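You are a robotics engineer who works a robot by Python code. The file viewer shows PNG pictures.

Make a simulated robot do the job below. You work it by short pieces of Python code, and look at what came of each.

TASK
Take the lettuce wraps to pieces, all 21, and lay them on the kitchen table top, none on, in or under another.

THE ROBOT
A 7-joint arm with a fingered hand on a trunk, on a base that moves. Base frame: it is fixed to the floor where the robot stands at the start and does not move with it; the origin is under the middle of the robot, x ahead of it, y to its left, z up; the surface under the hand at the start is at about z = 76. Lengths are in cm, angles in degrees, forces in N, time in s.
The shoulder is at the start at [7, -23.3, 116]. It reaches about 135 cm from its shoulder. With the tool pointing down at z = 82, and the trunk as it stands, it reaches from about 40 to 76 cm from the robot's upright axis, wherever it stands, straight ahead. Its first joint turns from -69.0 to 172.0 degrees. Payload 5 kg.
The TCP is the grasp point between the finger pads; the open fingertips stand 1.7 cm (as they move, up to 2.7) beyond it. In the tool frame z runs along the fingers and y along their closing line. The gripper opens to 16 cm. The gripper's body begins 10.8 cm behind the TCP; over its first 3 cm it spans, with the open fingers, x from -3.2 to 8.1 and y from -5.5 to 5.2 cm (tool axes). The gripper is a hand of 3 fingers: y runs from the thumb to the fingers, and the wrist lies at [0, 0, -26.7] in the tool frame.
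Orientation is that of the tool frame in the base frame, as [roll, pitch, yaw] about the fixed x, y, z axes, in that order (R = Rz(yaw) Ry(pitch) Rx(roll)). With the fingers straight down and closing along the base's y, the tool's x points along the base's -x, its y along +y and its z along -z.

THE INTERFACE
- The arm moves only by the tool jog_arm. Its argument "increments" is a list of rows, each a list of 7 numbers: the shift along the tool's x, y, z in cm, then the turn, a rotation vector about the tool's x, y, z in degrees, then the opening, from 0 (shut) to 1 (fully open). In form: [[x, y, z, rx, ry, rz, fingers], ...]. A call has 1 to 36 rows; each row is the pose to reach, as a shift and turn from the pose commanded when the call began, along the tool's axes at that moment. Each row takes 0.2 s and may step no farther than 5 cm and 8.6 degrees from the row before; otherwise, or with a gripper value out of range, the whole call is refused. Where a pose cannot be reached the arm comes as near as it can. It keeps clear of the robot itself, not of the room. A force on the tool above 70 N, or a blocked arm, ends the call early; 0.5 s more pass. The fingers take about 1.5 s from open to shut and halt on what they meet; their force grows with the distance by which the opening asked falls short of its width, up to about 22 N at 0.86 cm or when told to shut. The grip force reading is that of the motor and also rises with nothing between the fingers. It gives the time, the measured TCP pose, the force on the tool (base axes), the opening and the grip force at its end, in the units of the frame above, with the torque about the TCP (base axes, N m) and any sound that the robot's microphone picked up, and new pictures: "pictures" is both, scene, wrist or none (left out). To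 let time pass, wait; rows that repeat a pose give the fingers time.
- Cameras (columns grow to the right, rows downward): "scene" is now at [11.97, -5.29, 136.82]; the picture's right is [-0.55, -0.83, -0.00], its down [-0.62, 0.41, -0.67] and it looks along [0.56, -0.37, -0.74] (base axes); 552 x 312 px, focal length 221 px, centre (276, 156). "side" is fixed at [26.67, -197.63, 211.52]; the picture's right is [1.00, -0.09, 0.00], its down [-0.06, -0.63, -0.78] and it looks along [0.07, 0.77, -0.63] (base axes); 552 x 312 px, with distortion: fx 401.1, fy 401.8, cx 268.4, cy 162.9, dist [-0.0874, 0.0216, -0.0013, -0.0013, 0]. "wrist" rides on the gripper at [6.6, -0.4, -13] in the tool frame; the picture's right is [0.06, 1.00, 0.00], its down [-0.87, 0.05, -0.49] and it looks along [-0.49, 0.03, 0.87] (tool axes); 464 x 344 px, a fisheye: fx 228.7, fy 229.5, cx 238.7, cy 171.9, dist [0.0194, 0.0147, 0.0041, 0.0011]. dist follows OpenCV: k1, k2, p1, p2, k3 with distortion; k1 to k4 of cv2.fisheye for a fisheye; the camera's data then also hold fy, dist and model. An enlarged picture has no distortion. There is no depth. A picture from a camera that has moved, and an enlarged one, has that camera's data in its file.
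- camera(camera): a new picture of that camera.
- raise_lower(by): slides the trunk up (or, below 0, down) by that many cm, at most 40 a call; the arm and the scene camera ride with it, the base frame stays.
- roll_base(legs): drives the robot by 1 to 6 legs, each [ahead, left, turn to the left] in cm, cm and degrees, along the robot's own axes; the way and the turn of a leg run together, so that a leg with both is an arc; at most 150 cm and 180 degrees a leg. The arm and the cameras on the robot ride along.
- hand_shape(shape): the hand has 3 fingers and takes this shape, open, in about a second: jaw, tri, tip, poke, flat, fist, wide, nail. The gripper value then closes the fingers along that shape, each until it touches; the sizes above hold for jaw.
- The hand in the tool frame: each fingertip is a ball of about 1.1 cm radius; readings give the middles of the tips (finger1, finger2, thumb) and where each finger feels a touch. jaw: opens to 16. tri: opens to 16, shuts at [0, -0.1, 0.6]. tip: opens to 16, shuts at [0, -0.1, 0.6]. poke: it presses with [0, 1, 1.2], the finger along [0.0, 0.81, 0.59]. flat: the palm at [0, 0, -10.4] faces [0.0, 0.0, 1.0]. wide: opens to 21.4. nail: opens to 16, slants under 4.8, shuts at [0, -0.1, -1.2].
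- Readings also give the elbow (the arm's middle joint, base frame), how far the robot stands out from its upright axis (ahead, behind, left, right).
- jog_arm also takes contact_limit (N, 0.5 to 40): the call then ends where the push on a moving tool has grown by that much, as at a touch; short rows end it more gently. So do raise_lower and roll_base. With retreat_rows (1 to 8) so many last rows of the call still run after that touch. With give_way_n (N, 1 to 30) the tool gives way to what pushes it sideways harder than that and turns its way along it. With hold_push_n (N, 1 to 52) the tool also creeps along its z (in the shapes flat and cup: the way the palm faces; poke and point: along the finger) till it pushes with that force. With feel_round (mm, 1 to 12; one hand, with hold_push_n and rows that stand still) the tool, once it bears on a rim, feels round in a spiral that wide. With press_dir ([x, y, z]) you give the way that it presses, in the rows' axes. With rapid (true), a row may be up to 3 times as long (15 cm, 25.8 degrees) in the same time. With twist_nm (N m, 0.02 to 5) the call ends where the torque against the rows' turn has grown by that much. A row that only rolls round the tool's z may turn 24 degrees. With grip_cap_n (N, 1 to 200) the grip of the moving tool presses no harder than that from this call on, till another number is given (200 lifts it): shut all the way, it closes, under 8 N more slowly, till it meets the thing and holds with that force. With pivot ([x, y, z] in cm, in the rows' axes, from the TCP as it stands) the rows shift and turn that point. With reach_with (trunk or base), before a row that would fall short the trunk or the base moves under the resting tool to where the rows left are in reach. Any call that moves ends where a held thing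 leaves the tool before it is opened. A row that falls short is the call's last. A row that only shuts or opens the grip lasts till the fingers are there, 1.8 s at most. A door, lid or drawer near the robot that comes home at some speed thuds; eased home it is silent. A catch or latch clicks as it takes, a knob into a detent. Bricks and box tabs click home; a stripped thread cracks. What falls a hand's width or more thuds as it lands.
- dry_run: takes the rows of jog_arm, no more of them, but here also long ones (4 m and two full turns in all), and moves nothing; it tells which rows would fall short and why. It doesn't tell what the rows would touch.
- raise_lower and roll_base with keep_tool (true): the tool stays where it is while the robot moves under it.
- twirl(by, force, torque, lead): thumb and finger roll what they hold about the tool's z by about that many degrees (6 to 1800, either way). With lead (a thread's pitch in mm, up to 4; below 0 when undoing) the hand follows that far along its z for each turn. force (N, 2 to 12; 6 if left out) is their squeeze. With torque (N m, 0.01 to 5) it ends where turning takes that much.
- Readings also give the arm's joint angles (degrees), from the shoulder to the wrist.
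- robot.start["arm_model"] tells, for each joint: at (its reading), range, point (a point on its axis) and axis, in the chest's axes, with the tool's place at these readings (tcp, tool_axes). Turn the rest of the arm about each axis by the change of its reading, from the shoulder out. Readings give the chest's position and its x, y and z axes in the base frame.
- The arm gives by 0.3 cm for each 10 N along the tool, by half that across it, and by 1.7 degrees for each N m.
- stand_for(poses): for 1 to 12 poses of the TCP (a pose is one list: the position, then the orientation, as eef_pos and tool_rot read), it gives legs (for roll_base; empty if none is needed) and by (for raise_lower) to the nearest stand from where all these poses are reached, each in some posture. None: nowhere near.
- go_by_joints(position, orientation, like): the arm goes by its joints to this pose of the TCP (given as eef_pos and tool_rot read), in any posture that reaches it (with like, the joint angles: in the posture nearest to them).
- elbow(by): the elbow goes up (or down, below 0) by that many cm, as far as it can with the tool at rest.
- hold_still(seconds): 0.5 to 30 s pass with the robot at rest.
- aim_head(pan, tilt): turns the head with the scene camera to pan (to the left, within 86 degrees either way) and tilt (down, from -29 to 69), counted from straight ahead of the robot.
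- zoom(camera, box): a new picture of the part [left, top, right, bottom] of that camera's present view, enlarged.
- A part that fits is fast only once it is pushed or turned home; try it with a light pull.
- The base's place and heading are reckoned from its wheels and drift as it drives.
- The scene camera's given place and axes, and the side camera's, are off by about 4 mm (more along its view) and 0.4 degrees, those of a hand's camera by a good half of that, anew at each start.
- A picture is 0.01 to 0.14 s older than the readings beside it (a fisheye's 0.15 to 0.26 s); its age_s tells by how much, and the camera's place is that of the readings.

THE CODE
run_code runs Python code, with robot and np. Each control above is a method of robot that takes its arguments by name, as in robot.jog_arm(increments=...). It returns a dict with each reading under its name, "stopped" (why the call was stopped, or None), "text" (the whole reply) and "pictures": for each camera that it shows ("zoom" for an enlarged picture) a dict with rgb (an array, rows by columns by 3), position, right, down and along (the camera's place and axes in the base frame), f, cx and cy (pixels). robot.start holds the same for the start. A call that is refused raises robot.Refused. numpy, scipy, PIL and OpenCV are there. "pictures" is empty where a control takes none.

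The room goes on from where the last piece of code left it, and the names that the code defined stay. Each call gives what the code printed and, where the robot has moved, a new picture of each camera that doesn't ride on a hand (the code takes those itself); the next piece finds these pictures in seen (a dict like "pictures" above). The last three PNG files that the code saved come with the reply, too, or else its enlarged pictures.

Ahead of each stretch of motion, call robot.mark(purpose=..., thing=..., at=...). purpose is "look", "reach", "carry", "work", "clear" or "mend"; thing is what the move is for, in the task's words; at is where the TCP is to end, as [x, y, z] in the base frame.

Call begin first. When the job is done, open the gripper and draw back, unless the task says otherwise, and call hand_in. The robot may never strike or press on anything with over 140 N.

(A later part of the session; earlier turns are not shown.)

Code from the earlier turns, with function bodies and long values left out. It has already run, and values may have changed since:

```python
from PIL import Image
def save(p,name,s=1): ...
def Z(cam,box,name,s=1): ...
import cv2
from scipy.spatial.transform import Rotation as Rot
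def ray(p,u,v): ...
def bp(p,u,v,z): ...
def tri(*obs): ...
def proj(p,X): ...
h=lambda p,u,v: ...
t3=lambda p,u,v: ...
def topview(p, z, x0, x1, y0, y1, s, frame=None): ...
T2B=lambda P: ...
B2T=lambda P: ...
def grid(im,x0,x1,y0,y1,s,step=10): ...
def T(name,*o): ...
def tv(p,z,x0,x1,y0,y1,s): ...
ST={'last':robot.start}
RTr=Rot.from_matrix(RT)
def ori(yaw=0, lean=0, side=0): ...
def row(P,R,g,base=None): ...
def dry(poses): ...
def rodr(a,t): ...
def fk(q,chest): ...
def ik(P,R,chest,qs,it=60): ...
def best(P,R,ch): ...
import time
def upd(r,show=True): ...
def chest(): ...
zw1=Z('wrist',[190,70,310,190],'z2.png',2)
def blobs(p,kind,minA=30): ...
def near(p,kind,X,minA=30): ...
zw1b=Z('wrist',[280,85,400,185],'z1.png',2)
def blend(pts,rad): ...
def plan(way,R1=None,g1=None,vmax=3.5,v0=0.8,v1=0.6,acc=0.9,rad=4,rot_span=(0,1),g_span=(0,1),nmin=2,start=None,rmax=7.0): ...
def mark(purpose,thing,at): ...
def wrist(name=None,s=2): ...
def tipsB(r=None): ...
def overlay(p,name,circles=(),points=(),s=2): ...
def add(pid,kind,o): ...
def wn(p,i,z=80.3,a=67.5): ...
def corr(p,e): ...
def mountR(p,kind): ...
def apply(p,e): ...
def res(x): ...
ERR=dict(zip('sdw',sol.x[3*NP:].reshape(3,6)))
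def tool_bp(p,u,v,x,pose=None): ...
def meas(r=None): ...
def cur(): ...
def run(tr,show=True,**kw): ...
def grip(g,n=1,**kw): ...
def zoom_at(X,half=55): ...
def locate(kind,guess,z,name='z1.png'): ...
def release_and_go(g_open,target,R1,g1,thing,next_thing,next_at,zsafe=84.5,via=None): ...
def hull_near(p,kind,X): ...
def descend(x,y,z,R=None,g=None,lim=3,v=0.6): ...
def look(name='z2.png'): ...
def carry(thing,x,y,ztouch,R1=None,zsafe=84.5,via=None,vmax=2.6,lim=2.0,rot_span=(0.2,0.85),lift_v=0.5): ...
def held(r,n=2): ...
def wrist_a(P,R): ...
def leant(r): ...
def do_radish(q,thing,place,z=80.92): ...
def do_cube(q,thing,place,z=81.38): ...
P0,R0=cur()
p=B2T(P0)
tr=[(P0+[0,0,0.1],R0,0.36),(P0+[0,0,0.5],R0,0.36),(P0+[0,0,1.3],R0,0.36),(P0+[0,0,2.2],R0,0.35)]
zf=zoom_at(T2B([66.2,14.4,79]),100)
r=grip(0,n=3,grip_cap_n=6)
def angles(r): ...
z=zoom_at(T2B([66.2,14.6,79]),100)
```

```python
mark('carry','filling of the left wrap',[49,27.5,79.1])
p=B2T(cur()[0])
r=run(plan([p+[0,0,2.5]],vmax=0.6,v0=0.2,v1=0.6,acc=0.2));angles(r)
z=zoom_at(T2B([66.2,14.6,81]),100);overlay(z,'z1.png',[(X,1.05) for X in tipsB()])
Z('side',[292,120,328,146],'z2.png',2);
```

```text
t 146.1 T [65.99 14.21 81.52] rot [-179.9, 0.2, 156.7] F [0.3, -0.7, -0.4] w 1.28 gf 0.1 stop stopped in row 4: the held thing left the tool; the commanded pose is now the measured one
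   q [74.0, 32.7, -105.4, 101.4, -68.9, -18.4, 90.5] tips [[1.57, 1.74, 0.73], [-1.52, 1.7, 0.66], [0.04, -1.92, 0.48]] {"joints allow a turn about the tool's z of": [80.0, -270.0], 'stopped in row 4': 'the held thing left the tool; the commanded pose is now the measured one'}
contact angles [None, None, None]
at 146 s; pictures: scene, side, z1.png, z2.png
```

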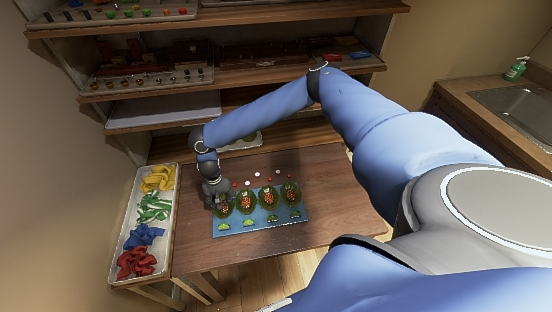

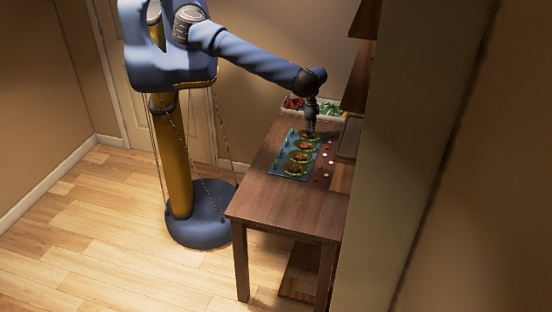

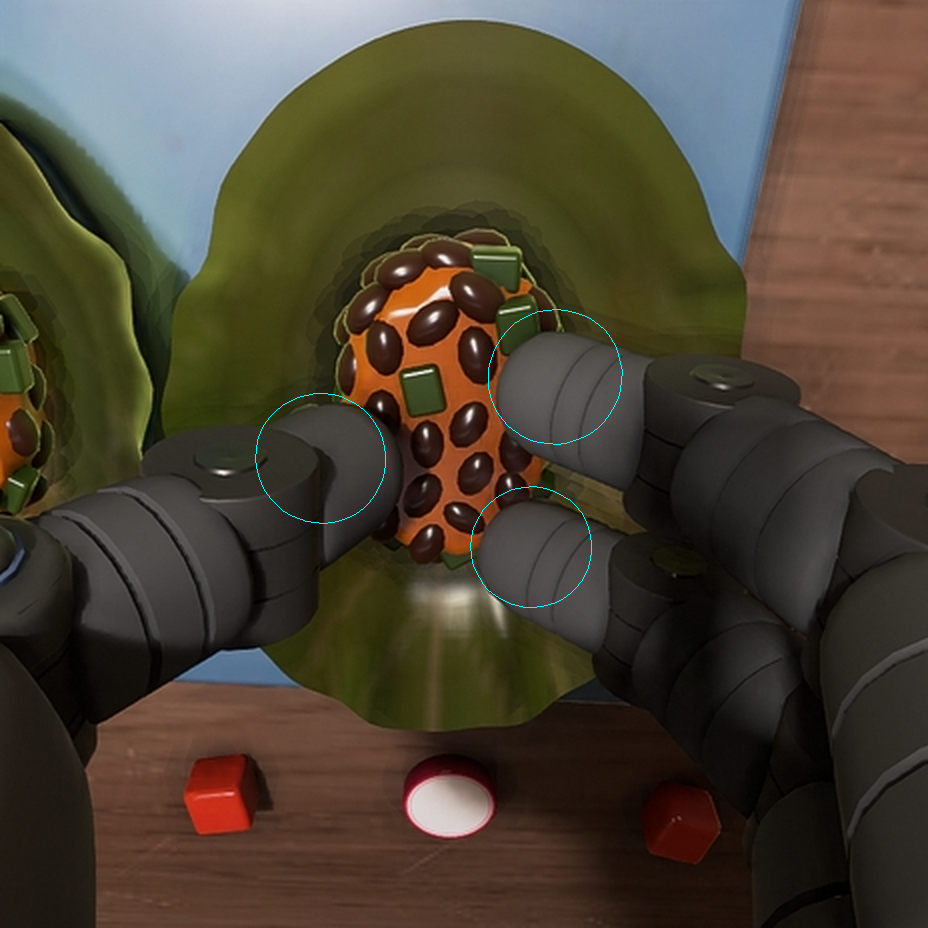

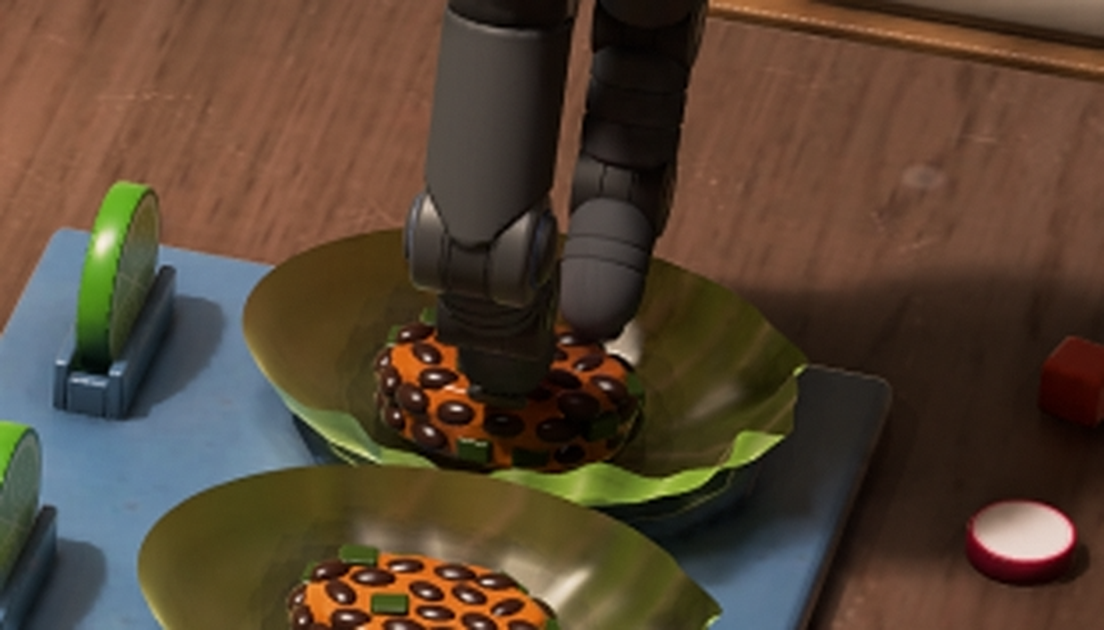

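```python
mark('mend','filling of the left wrap',[65.9,14.25,80.1])
P0,R0=cur();p=B2T(P0)
r=run([(P0,R0,0.208)],show=False)
r=run([(T2B([65.9,14.25,z]),ori(0),0.208) for z in (81.1,80.7,80.45,80.25,80.05,79.85,79.7)],contact_limit=6)
r=grip(0,n=3,grip_cap_n=14,hold_push_n=4);angles(r)
z=zoom_at(T2B([66.2,14.6,79]),100);overlay(z,'z1.png',[(X,1.05) for X in tipsB()])
Z('side',[292,120,328,146],'z2.png',2);
```

```text
t 149.0 T [65.78 14.21 80.03] rot [-180.0, 0.2, 156.7] F [0.6, -0.5, 1.4] w 3.44 gf 0.1 stop stopped in row 7: the force on the tool changed by as much as was asked; the commanded pose now lies on the row's line, as far along as the tool got
   q [72.9, 32.4, -105.5, 100.4, -68.0, -19.0, 89.6] tips [[1.49, 2.64, 0.58], [-1.51, 2.71, 0.56], [0.04, -2.85, 0.51]] {'touch': [[1.3, 2.85, 0.8], [-1.36, 3.2, 0.75], [-0.03, -3.02, 0.62]], "joints allow a turn about the tool's z of": [90.0, -270.0], 'stopped in row 7': "the force on the tool changed by as much as was asked; the commanded pose now lies on the row's line, as far along as the tool got"}
t 150.3 T [65.85 14.23 80.07] rot [179.9, 0.2, 156.7] F [-0.6, 0.5, 3.0] w 3.45 gf 5.2 stop None
   q [72.9, 32.5, -105.5, 100.3, -67.9, -18.9, 89.4] tips [[1.5, 2.6, 0.62], [-1.46, 2.59, 0.59], [-0.02, -2.77, 0.43]] {'mean force': [-0.49, 0.27, 3.52], 'touch': [[1.26, 1.92, 1.17], [-1.29, 1.95, 1.09], [0.03, -1.94, 0.85]], "joints allow a turn about the tool's z of": [90.0, -270.0]}
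contact angles [37, 37, 27]
at 150 s; pictures: scene, side, z1.png, z2.png
```

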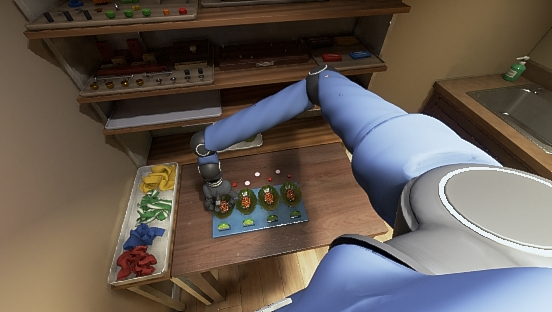

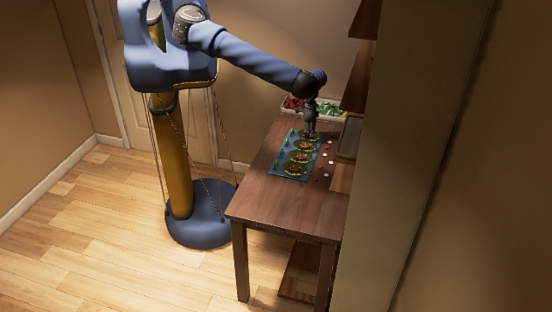

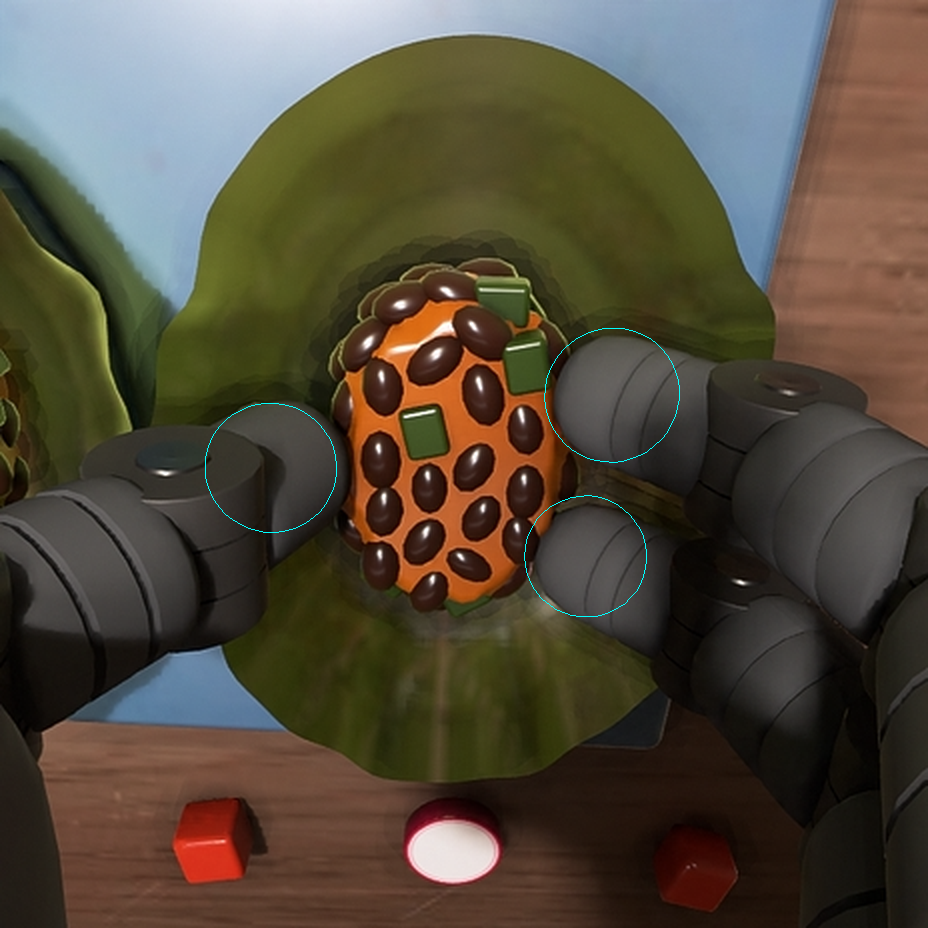

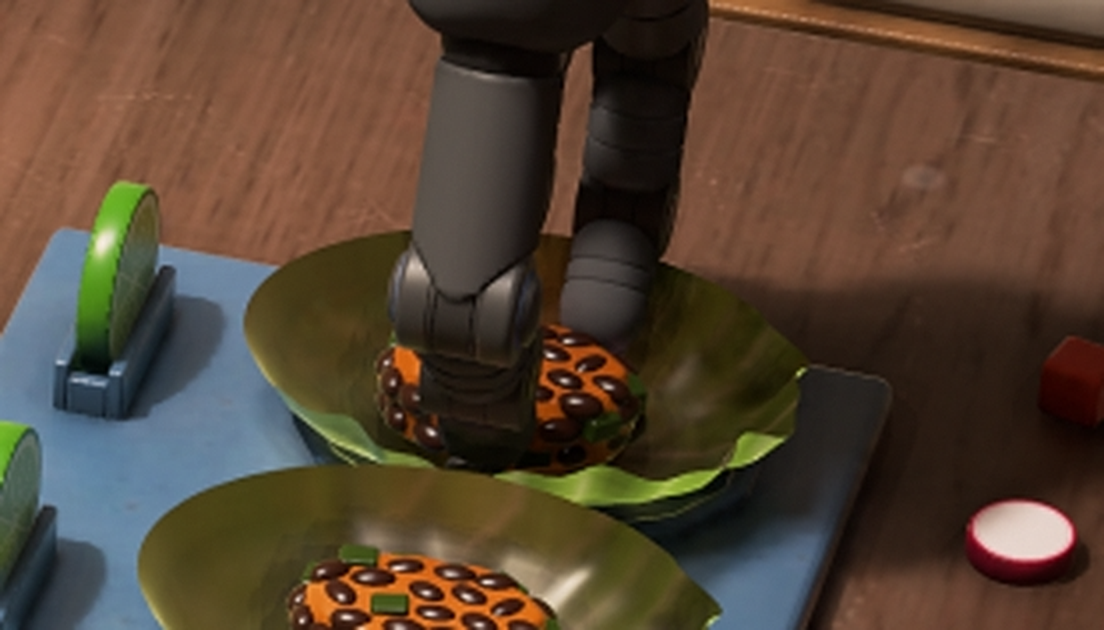

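```python
P0,R0=meas();ST['cmd']=None
r=run([(P0,R0,0)]*2+[(P0+[0,0,0.1],R0,0),(P0+[0,0,0.2],R0,0),(P0+[0,0,0.3],R0,0),(P0+[0,0,0.4],R0,0)]);angles(r)
z=zoom_at(T2B([66.2,14.6,79]),100);overlay(z,'z1.png',[(X,1.05) for X in tipsB()])
Z('side',[292,120,328,146],'z2.png',2);
```

```text
t 152.0 T [65.81 14.15 80.29] rot [180.0, 0.2, 156.7] F [-0.7, 0.4, -1.1] w 3.34 gf 5.2 stop None
   q [73.0, 32.6, -105.4, 100.5, -68.1, -18.9, 89.6] tips [[1.5, 2.6, 0.62], [-1.46, 2.59, 0.59], [-0.02, -2.77, 0.43]] {'touch': [[1.19, 1.8, 1.11], [-1.28, 1.82, 1.11], [0.06, -1.94, 0.9]], "joints allow a turn about the tool's z of": [90.0, -270.0]}
contact angles [30, 33, 29]
at 152 s; pictures: scene, side, z1.png, z2.png
```

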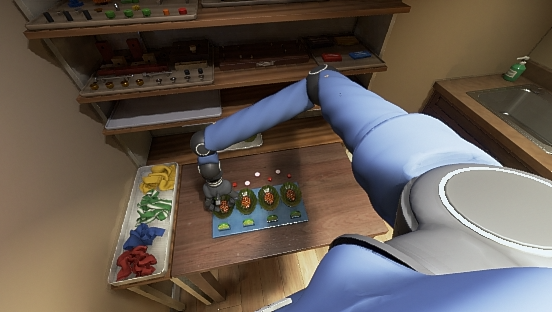

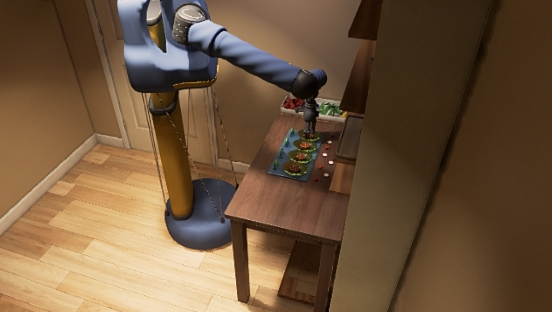

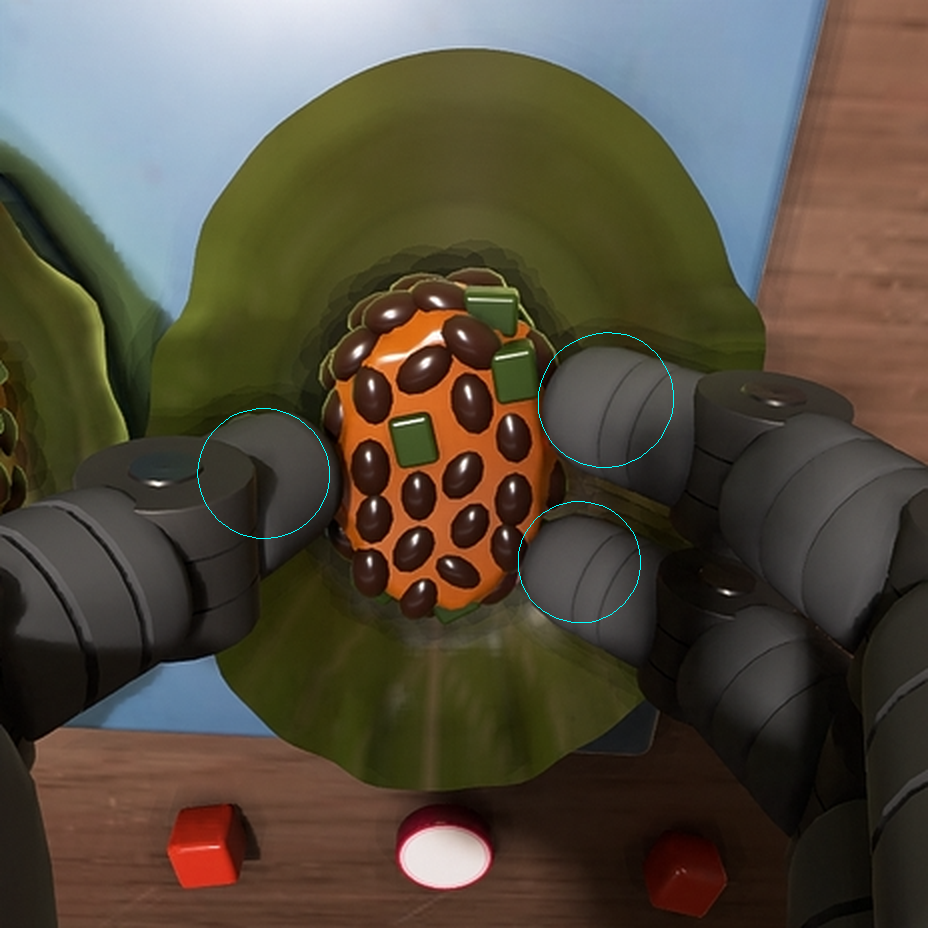

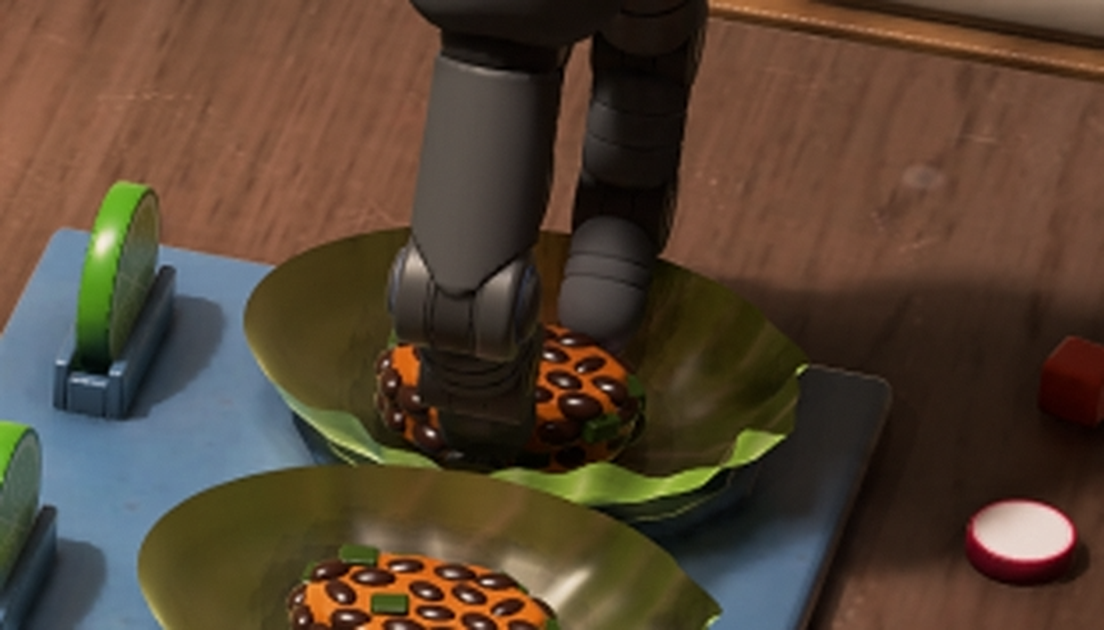

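```python
mark('carry','filling of the left wrap',[49,27.5,78.9])
p=B2T(cur()[0])
r=run(plan([p+[0,0,2.0]],vmax=0.5,v0=0.15,v1=0.5,acc=0.1));angles(r)
z=zoom_at(T2B([66.2,14.6,81]),100);overlay(z,'z1.png',[(X,1.05) for X in tipsB()])
Z('side',[292,120,328,146],'z2.png',2);
```

```text
t 153.4 T [65.86 14.26 81.31] rot [180.0, 0.2, 156.7] F [0.2, 0.7, 0.4] w 1.5 gf 0.0 stop stopped in row 5: the held thing left the tool; the commanded pose is now the measured one
   q [73.4, 32.8, -104.9, 101.2, -69.0, -18.6, 90.2] tips [[1.52, 1.71, 0.65], [-1.47, 1.82, 0.54], [0.03, -2.01, 0.41]] {"joints allow a turn about the tool's z of": [80.0, -270.0], 'stopped in row 5': 'the held thing left the tool; the commanded pose is now the measured one'}
contact angles [None, None, None]
at 154 s; pictures: scene, side, z1.png, z2.png
```

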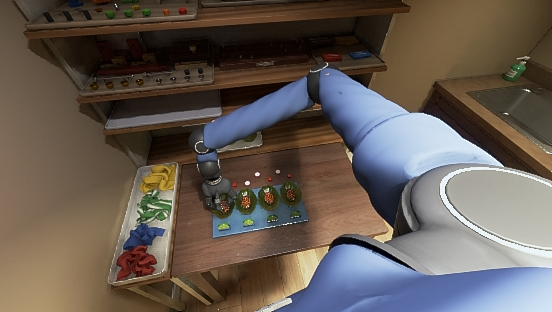

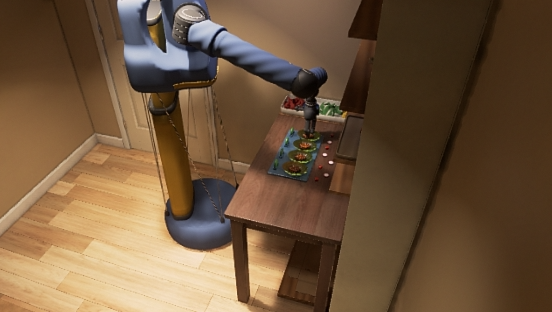

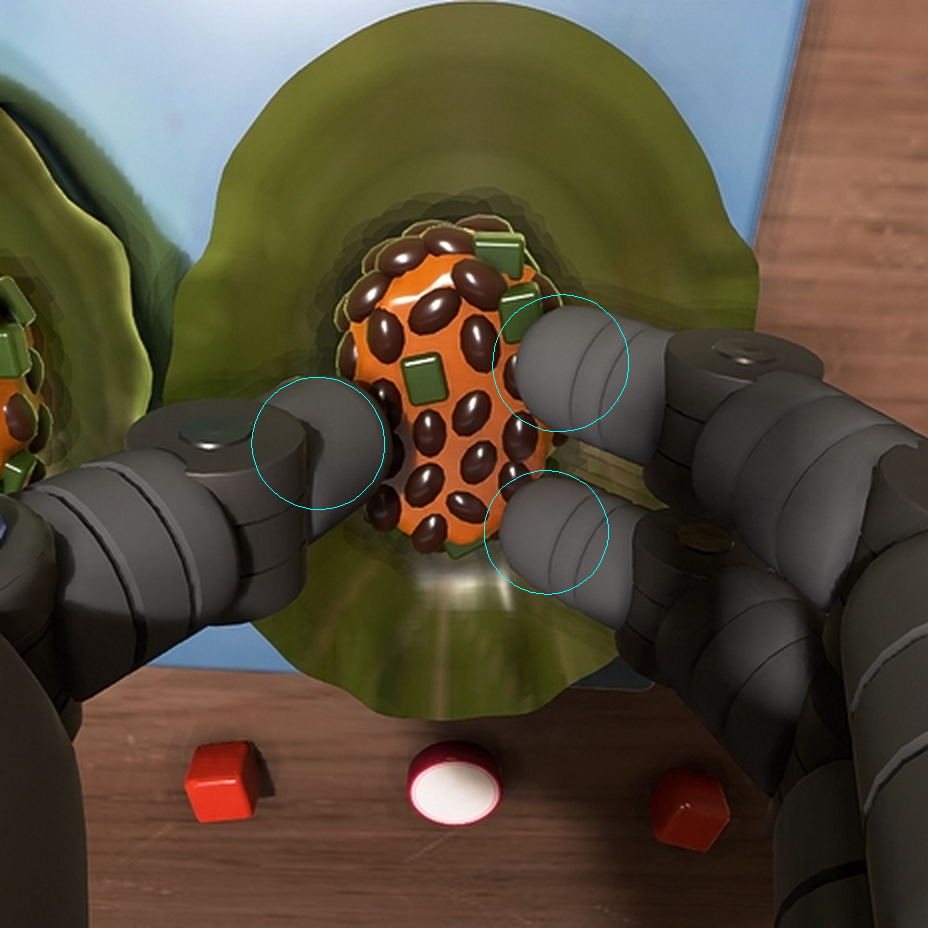

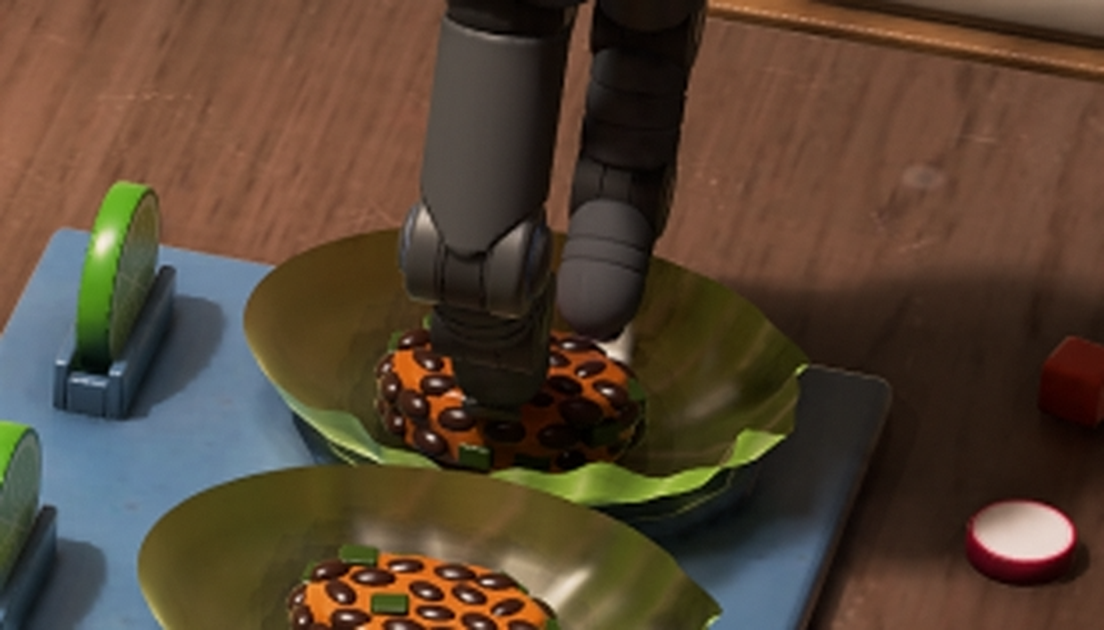

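```python
def enh(im):
    lab=cv2.cvtColor(im,cv2.COLOR_RGB2LAB);lab[...,0]=cv2.createCLAHE(4,(4,4)).apply(lab[...,0]);return cv2.cvtColor(lab,cv2.COLOR_LAB2RGB)
ims=[]
for p,b0 in ((zw1,-16.4),(zw1b,-6.05),(zf,14.4)):
    ims.append(grid(enh(topview(p,77.3,58.5,74,b0-6.5,b0+6.5,40,T2B)),58.5,74,b0-6.5,b0+6.5,40,2))
Image.fromarray(np.hstack([i[:620,:520] for i in ims])).save('z1.png')
# side silhouette of the right leaf and its ring
zdl=Z('side',[280,160,310,180],'z2.png',2)
zsl=Z('scene',[276,182,304,206],'z3.png',2)
```

```text
at 154 s; pictures: z1.png, z2.png, z3.png
```

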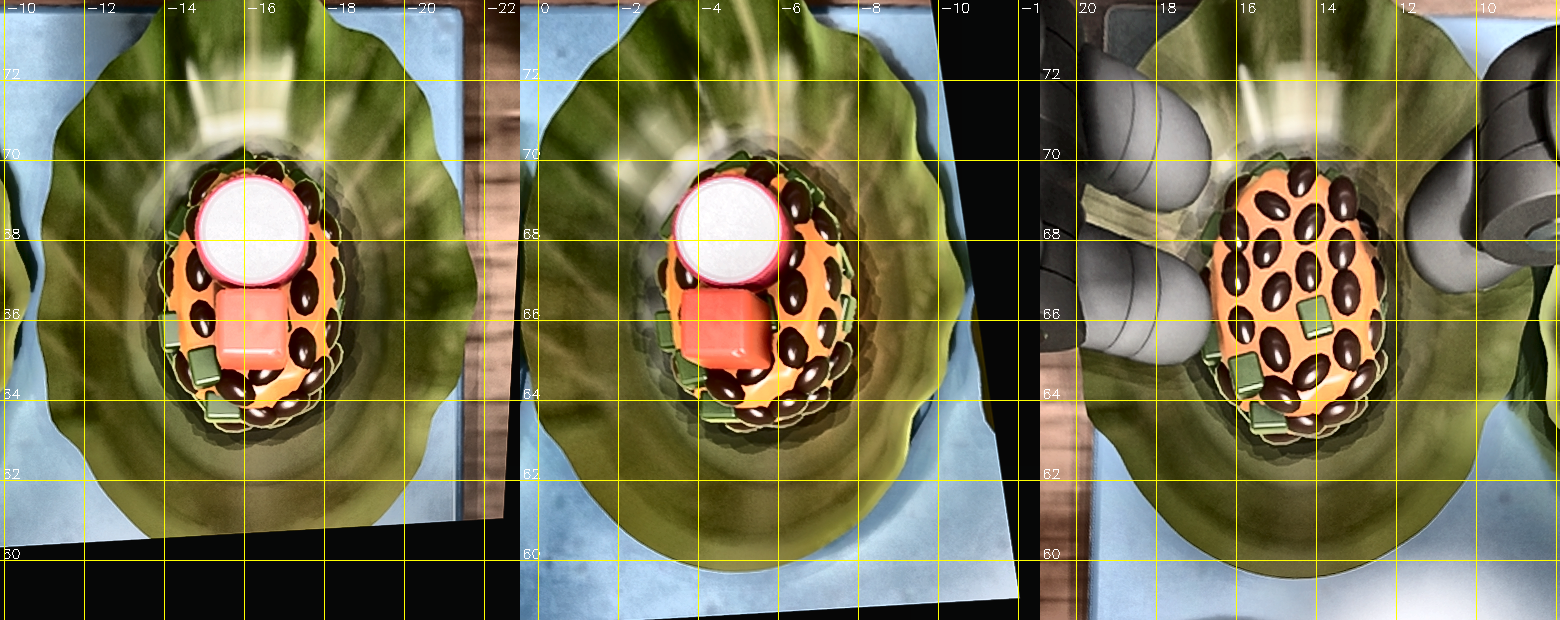

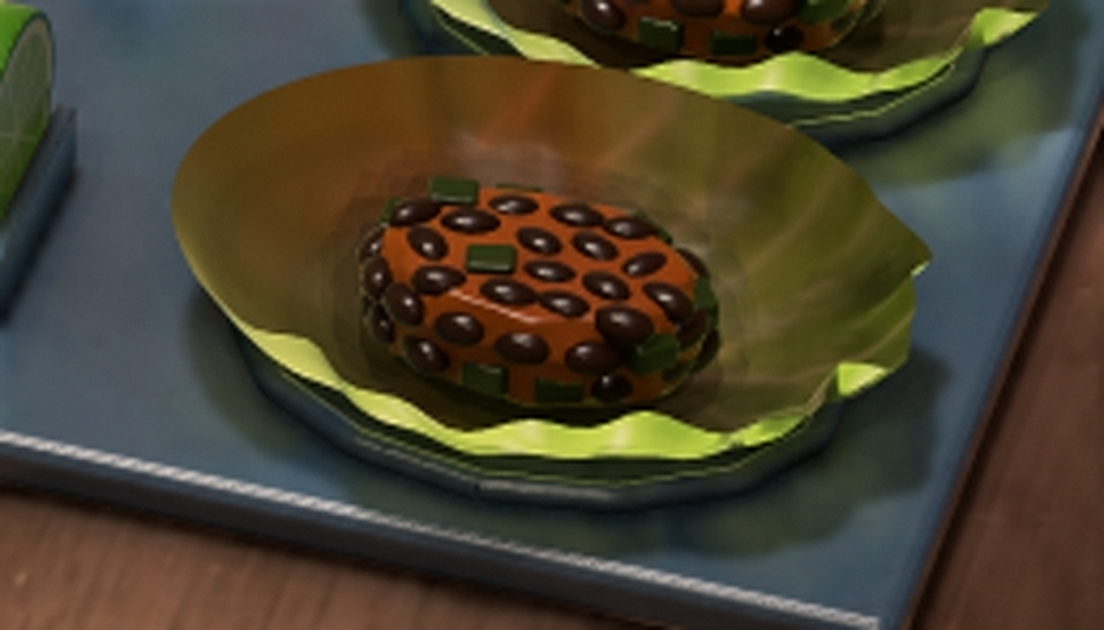

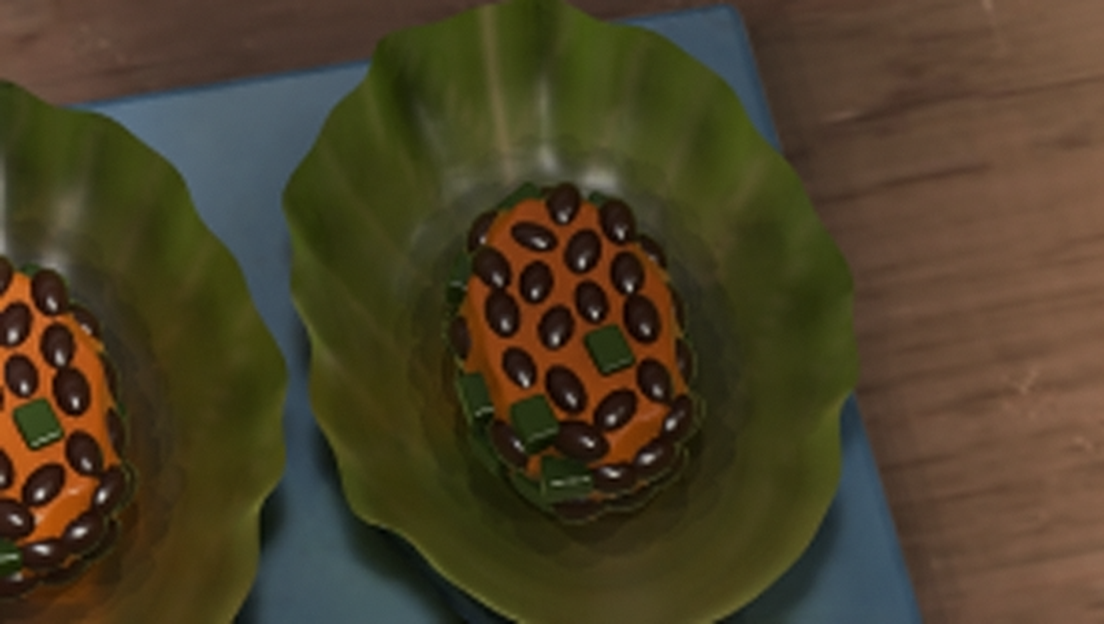

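```python
for n,(u,v),z in [('ring bottom near',(600,505),77.0),('ring top near',(600,487),77.6),('ring left',(245,370),77.0),('rim near',(600,425),80.0),('rim far',(480,57),80.0),('platter edge',(600,557),77.0)]:
    print(n,B2T(bp(*h(apply(zdl,ERR['d']),u,v),z)))
LA,LB,LH=6.4,4.7,3.0   # rim semi-axes and height of the leaf
def pinch_pose(c,naz,lean,depth=0.9):
    """c: leaf floor centre (table frame); naz: azimuth of the outward wall normal. returns TCP (table), R"""
    n=np.array([np.cos(np.radians(naz)),np.sin(np.radians(naz)),0])
    hh=np.hypot(LA*n[0],LB*n[1]);rim=np.array([LA**2*n[0],LB**2*n[1],0])/hh
    k=0.125  # share of the rim radius lost per cm of height
    dz=depth/np.hypot(1,k*hh)
    pt=np.array(c)+rim*(1-k*dz)+[0,0,LH-dz]
    R=ori(naz+90,0,lean)
    return pt-(RTr.inv()*R).apply([0,0,0.55]),R,np.degrees(np.arctan(k*hh))
def chain(poses,qs,n=6):
    out=[];q_=np.array(qs,float);prev=None
    for P,R in poses:
        steps=[(P,R)] if prev is None else [(prev[0]+(P-prev[0])*s,prev[1]*Rot.from_rotvec((prev[1].inv()*R).as_rotvec()*s)) for s in np.linspace(0,1,n)[1:]]
        mm=99;ee=0
        for P_,R_ in steps:
            q_,e,er,m,pts=ik(T2B(P_),R_,chest(),q_,25);mm=min(mm,m);ee=max(ee,e+er)
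        out.append((np.round(q_),round(mm),round(ee,1),np.round(B2T(pts[4])),np.round(B2T(pts[3]))));prev=(P,R)
    return out
print((RTr.inv()*ori(0,0,25)).apply([0,0,-1]))
for naz in (180,-150,-135,-120,-90,-60,-45):
    for b0 in (-16.5,14.4):
        c=[66.2,b0,77.05];P,R,wa=pinch_pose(c,naz,26)
        o=chain([(np.array([66,b0,85.]),ori()),(P,R)],ST['last']['joint angles'])
        print(naz,b0,round(wa),o[-1])
```

```text
ring bottom near [ 68.54 -20.03  77.  ]
ring top near [ 68.57 -20.25  77.6 ]
ring left [ 61.63 -18.45  77.  ]
rim near [ 68.76 -21.38  80.  ]
rim far [ 64.14 -12.29  80.  ]
platter edge [ 68.89 -21.36  77.  ]
[ 0.   -0.42  0.91]
180 -16.5 39 (array([ 21.,  68., -66., 127., -43., -64., 139.]), 17, np.float64(0.0), array([ 52., -22., 110.]), array([ 45., -61., 126.]))
180 14.4 39 (array([   1.,    4.,  -14.,  112.,  -84., -102.,  120.]), 0, np.float64(0.4), array([ 53.,   6., 104.]), array([ 22., -19.,  92.]))
-150 -16.5 37 (array([ 28.,  78., -81., 125., -16., -43.,  94.]), 19, np.float64(0.0), array([ 51., -31., 110.]), array([ 45., -65., 135.]))
-150 14.4 37 (array([ 41.,  43., -77., 117., -59., -62., 131.]), 20, np.float64(0.0), array([ 56.,   3., 110.]), array([ 57., -39., 115.]))
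-135 -16.5 35 (array([ 30.,  81., -81., 123., -16., -32.,  80.]), 21, np.float64(0.0), array([ 54., -34., 111.]), array([ 44., -66., 137.]))
-135 14.4 35 (array([ 46.,  48., -84., 118., -45., -52., 108.]), 20, np.float64(0.0), array([ 58.,  -2., 110.]), array([ 58., -43., 120.]))
-120 -16.5 33 (array([ 32.,  82., -81., 119., -20., -20.,  68.]), 25, np.float64(0.0), array([ 57., -36., 111.]), array([ 44., -66., 138.]))
-120 14.4 33 (array([ 47.,  52., -84., 116., -41., -41.,  90.]), 20, np.float64(0.0), array([ 60.,  -5., 110.]), array([ 58., -46., 122.]))
-90 -16.5 30 (array([ 40.,  79., -81., 109., -35.,  -1.,  42.]), 24, np.float64(0.0), array([ 66., -37., 112.]), array([ 46., -65., 137.]))
-90 14.4 30 (array([ 52.,  53., -86., 108., -44., -18.,  61.]), 21, np.float64(0.0), array([ 69.,  -7., 111.]), array([ 60., -46., 126.]))
-60 -16.5 33 (array([ 51.,  71., -85.,  97., -53.,  10.,  14.]), 23, np.float64(0.0), array([ 77., -33., 113.]), array([ 52., -60., 135.]))
-60 14.4 33 (array([ 61.,  47., -91.,  95., -53.,   1.,  34.]), 21, np.float64(0.0), array([ 78.,  -3., 112.]), array([ 64., -40., 128.]))
-45 -16.5 35 (array([ 59.,  67., -91.,  92., -60.,  13.,   0.]), 23, np.float64(0.0), array([ 81., -29., 113.]), array([ 56., -56., 135.]))
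-45 14.4 35 (array([ 66.,  43., -96.,  88., -57.,   8.,  21.]), 21, np.float64(0.0), array([ 81.,   1., 113.]), array([ 67., -35., 130.]))
at 154 s; pictures: none, as the robot has not moved
```

```python
def leaf_in_tool(naz,lean=None):
    P,R,wa=pinch_pose([0,0,0],naz,0)
    P,R,wa=pinch_pose([0,0,0],naz,wa if lean is None else lean)
    return P,RTr.inv()*R      # tool pose in the leaf frame
def tool_for_leaf(G,ptL,ptT,gam,al):
    RL=Rot.from_euler('z',gam,degrees=True)*Rot.from_euler('y',al,degrees=True)
    c=np.array(ptT,float)-RL.apply(ptL)
    return c+RL.apply(G[0]),RTr*RL*G[1]
LIP=np.array([LA,0,LH])
for naz in (-140,):
  G=leaf_in_tool(naz)
  for b0,spots in ((-16.5,[(62,-32),(62,-44)]),(14.4,[(62,28)])):
    for sp in spots:
      for gam in (-90,-45,0,45,90):
        P,R,wa=pinch_pose([66.2,b0,77.05],naz,28)
        poses=[(np.array([66,b0,85.]),ori()),(P,R),tool_for_leaf(G,LIP,[*sp,80],gam,35),tool_for_leaf(G,LIP,[*sp,76.5],gam,85)]
        o=chain(poses,ST['last']['joint angles'],5)
        print(naz,b0,sp,gam,'|',min(x[1] for x in o),o[-1],np.round(poses[-1][0]),np.round((RTr.inv()*poses[-1][1]).apply([0,0,-1]),2))
```

```text
-140 -16.5 (62, -32) -90 | 0 (array([-37.,  29.,  41., 110., -69.,   8., 153.]), 6, np.float64(0.0), array([ 46., -58., 108.]), array([  3., -56., 108.])) [ 60. -31.  88.] [-0.38 -0.77  0.52]
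-140 -16.5 (62, -32) -45 | 13 (array([ 22.,  88., -71.,  96., -28.,  52., 146.]), 20, np.float64(0.0), array([ 65., -56., 111.]), array([ 41., -69., 143.])) [ 59. -33.  88.] [ 0.28 -0.81  0.52]
-140 -16.5 (62, -32) 0 | 7 (array([  81.,   64., -132.,   78.,  -77.,   57.,   87.]), 7, np.float64(0.0), array([ 85., -40., 109.]), array([ 60., -53., 141.])) [ 61. -34.  88.] [ 0.77 -0.38  0.52]
-140 -16.5 (62, -32) 45 | 0 (array([  88.,   43., -147.,   78.,  -84.,   43.,   60.]), 0, np.float64(4.3), array([ 87., -19., 108.]), array([ 69., -35., 143.])) [ 63. -35.  88.] [0.81 0.28 0.52]
-140 -16.5 (62, -32) 90 | 0 (array([  89.,   33., -147.,   94.,  -84.,   14.,   54.]), 0, np.float64(9.2), array([ 76.,  -3., 108.]), array([ 72., -26., 144.])) [ 64. -33.  88.] [0.38 0.77 0.52]
-140 -16.5 (62, -44) -90 | 0 (array([ 133.,  141., -137.,  101.,  -62.,   22.,  149.]), 0, np.float64(0.0), array([ 46., -68., 109.]), array([  4., -64., 117.])) [ 60. -43.  88.] [-0.38 -0.77  0.52]
-140 -16.5 (62, -44) -45 | 18 (array([ 26.,  90., -79.,  85., -34.,  63., 135.]), 28, np.float64(0.0), array([ 66., -66., 111.]), array([ 40., -69., 145.])) [ 59. -45.  88.] [ 0.28 -0.81  0.52]
-140 -16.5 (62, -44) 0 | 0 (array([  82.,   62., -145.,   66.,  -84.,   64.,   67.]), 0, np.float64(0.0), array([ 86., -50., 107.]), array([ 61., -52., 141.])) [ 61. -46.  88.] [ 0.77 -0.38  0.52]
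-140 -16.5 (62, -44) 45 | 0 (array([  87.,   49., -147.,   73.,  -84.,   38.,   50.]), 0, np.float64(12.0), array([ 89., -30., 108.]), array([ 67., -41., 142.])) [ 63. -47.  88.] [0.81 0.28 0.52]
-140 -16.5 (62, -44) 90 | 0 (array([  89.,   44., -147.,   93.,  -84.,    4.,   48.]), 0, np.float64(11.9), array([ 78., -15., 108.]), array([ 69., -36., 144.])) [ 64. -45.  88.] [0.38 0.77 0.52]
-140 14.4 (62, 28) -90 | 16 (array([-10.,  -4.,  -3., 116., -45., -46., 140.]), 18, np.float64(0.0), array([ 46.,   0., 100.]), array([  8., -17.,  92.])) [60. 29. 88.] [-0.38 -0.77  0.52]
-140 14.4 (62, 28) -45 | 0 (array([ 16.,  27., -25.,  99., -71.,  -7., 157.]), 0, np.float64(0.4), array([ 70.,  -2., 106.]), array([ 41., -33., 100.])) [59. 27. 88.] [ 0.28 -0.81  0.52]
-140 14.4 (62, 28) 0 | 18 (array([ 67.,  29., -95.,  75., -65.,  44., 135.]), 19, np.float64(0.0), array([ 83.,  14., 111.]), array([ 68., -22., 127.])) [61. 26. 88.] [ 0.77 -0.38  0.52]
-140 14.4 (62, 28) 45 | 0 (array([  89.,   -7., -147.,   57.,  -48.,   88.,  108.]), 0, np.float64(24.4), array([ 76.,  41., 114.]), array([ 63.,  12., 143.])) [63. 25. 88.] [0.81 0.28 0.52]
-140 14.4 (62, 28) 90 | 0 (array([ 103.,  -23., -147.,   64.,  -33.,   90.,   82.]), 0, np.float64(74.7), array([ 60.,  56., 129.]), array([ 53.,  23., 156.])) [64. 27. 88.] [0.38 0.77 0.52]
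at 154 s; pictures: none, as the robot has not moved
```

```python
print(dry([([56.2,14.5,85],ori(90)),([56.2,14.5,81],ori(90)),([56.2,14.5,85],ori(90)),([48,14,79.3],ori(0,0,43)),([56.2,-16.5,81],ori(90)),([48,-10,79.3],ori(0,0,43))]))
mark('reach','lime wheel of the left wrap',[56.2,14.5,81.15])
p=B2T(cur()[0]);ST['g']=0.12
r=run(plan([[p[0],p[1],85.8],[56.2,14.5,85.0]],ori(90),0.125,vmax=2.5,v0=0.6,rad=3,rot_span=(0.15,1),rmax=8.3))
time.sleep(0.4)
wrist('z3.png');zl=zoom_at(T2B([56.2,14.5,81]),70);overlay(zl,'z1.png',[(X,1.05) for X in tipsB()],[T2B([56.2,14.5,81.8]),T2B([56.2,12.1,79.4]),T2B([56.2,16.9,79.4])])
```

```text
every row is in reach
fingertips at the last pose, as now bent (base frame): [[39.4, -26.2, 79.8], [42.2, -27.4, 79.8], [39.7, -29.2, 77.5]]
t 156.6 T [56.28 14.44 85.01] rot [179.9, 0.1, -113.1] F [-0.6, -0.7, -0.9] w 2.02 gf 0.0 stop None
   q [79.8, 29.7, -113.0, 114.0, -67.4, -19.5, 15.4] tips [[1.45, 1.99, 0.56], [-1.5, 1.98, 0.58], [-0.04, -2.2, 0.45]] {"joints allow a turn about the tool's z of": [160.0, -190.0]}
at 157 s; pictures: scene, side, z3.png, z1.png
```

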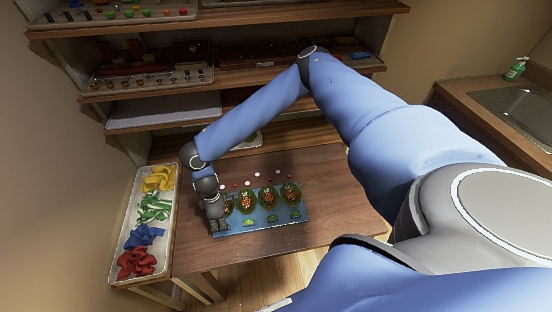

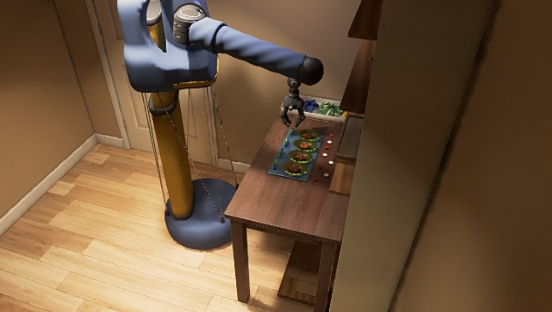

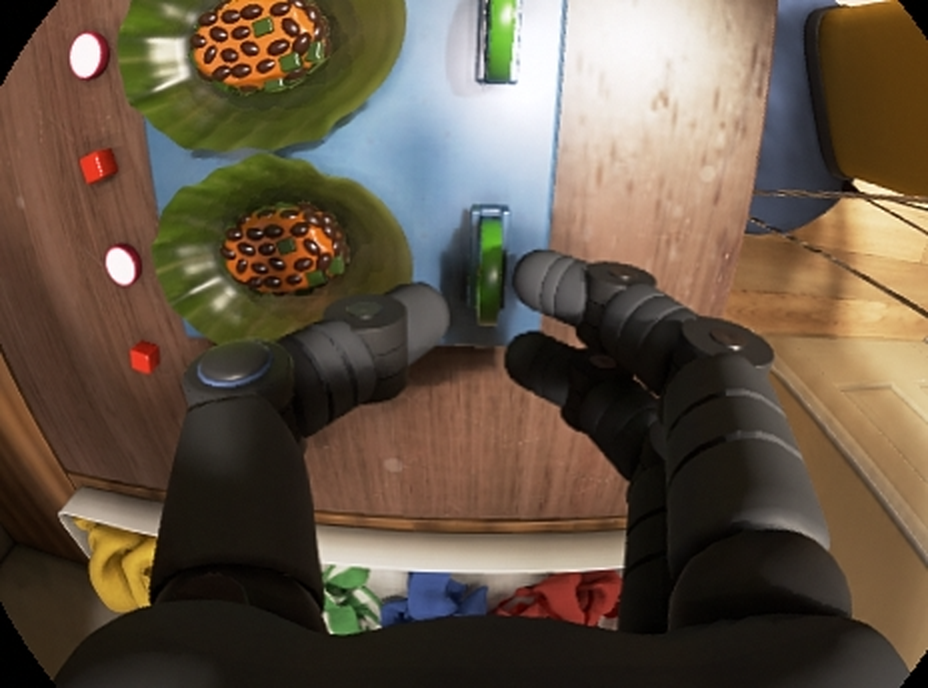

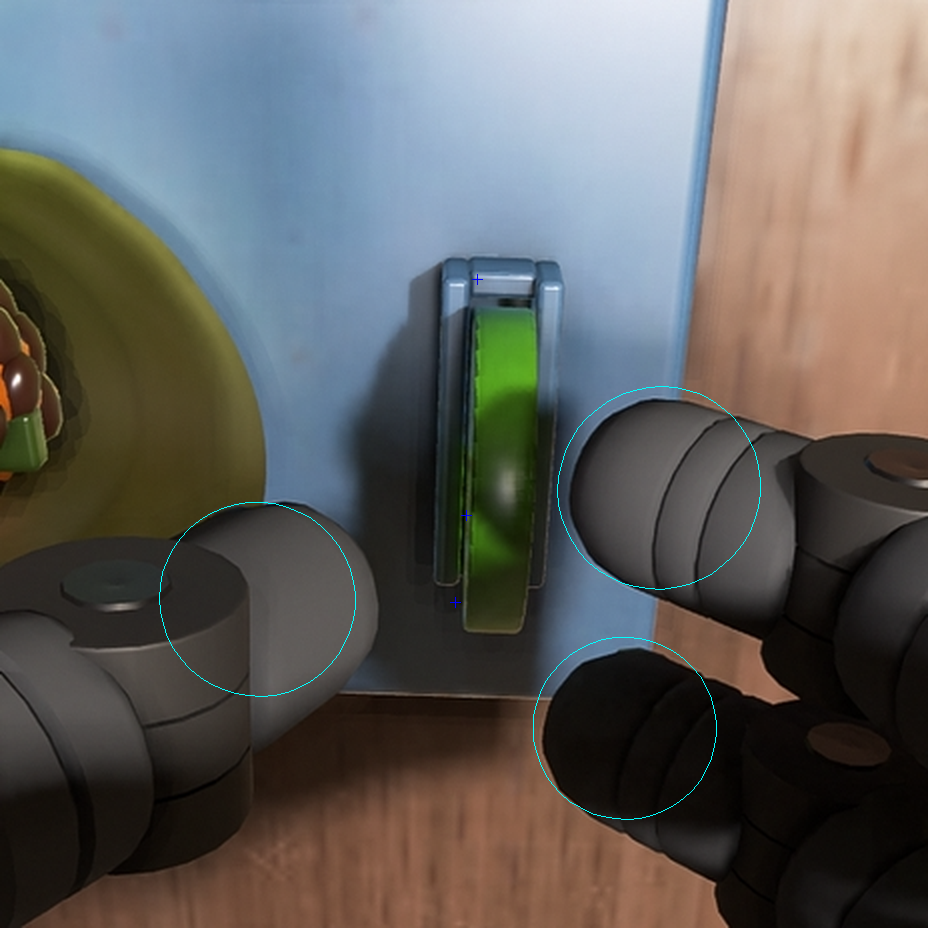

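```python
L=B2T(bp(*h(zl,500,468),79.45));print(L,B2T(bp(*h(zl,504,308),79.45)),B2T(bp(*h(zl,494,632),79.45)))
r=descend(L[0]+0.1,L[1]-0.15,81.1,lim=3,v=0.7)
if not r['stopped']:
    r=grip(0,n=2,grip_cap_n=6);angles(r);look('z1.png')
    if held(r,3):
        mark('carry','lime wheel of the left wrap',[48,14,79.3])
        p=B2T(cur()[0])
        r=run(plan([p+[0,0,2.6]],vmax=0.8,v0=0.3,v1=0.8,acc=0.3),contact_limit=6);look('z2.png')
        Z('side',[276,112,316,146],'z3.png',2);
```

```text
[55.69 14.71 79.45] [55.81 12.45 79.45] [55.58 17.34 79.45]
t 158.7 T [55.99 14.43 81.09] rot [179.8, 0.0, -113.4] F [0.3, -0.2, 0.3] w 2.02 gf 0.1 stop None
   q [77.3, 28.8, -114.6, 111.1, -64.7, -21.2, 13.3] tips [[1.45, 1.99, 0.56], [-1.5, 1.98, 0.58], [-0.04, -2.2, 0.45]] {"joints allow a turn about the tool's z of": [160.0, -190.0]}
t 160.3 T [55.99 14.43 81.09] rot [179.8, 0.0, -113.4] F [-0.1, -0.2, 0.0] w 0.43 gf 5.6 stop None
   q [77.3, 28.8, -114.6, 111.1, -64.7, -21.2, 13.3] tips [[1.5, 1.17, 0.68], [-1.54, 1.25, 0.6], [0.04, -1.38, 0.5]] {'mean force': [0.09, -0.11, 0.22], 'touch': [[1.44, 0.42, 0.56], [-1.53, 0.39, 0.52], [0.04, -0.38, 0.55]], "joints allow a turn about the tool's z of": [160.0, -190.0]}
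contact angles [-9, -5, 3]
t 161.7 T [55.93 14.56 83.52] rot [179.9, 0.0, -113.4] F [0.0, -0.1, -0.6] w 0.46 gf 6.2 stop None
   q [78.9, 29.4, -113.6, 113.2, -66.5, -20.2, 15.0] tips [[1.5, 1.21, 0.59], [-1.48, 1.28, 0.55], [0.04, -1.38, 0.5]] {'touch': [[1.6, 0.31, 0.59], [-1.47, 0.33, 0.53], [0.09, -0.38, 0.49]], "joints allow a turn about the tool's z of": [160.0, -190.0]}
at 162 s; pictures: scene, side, z1.png, z2.png, z3.png
```

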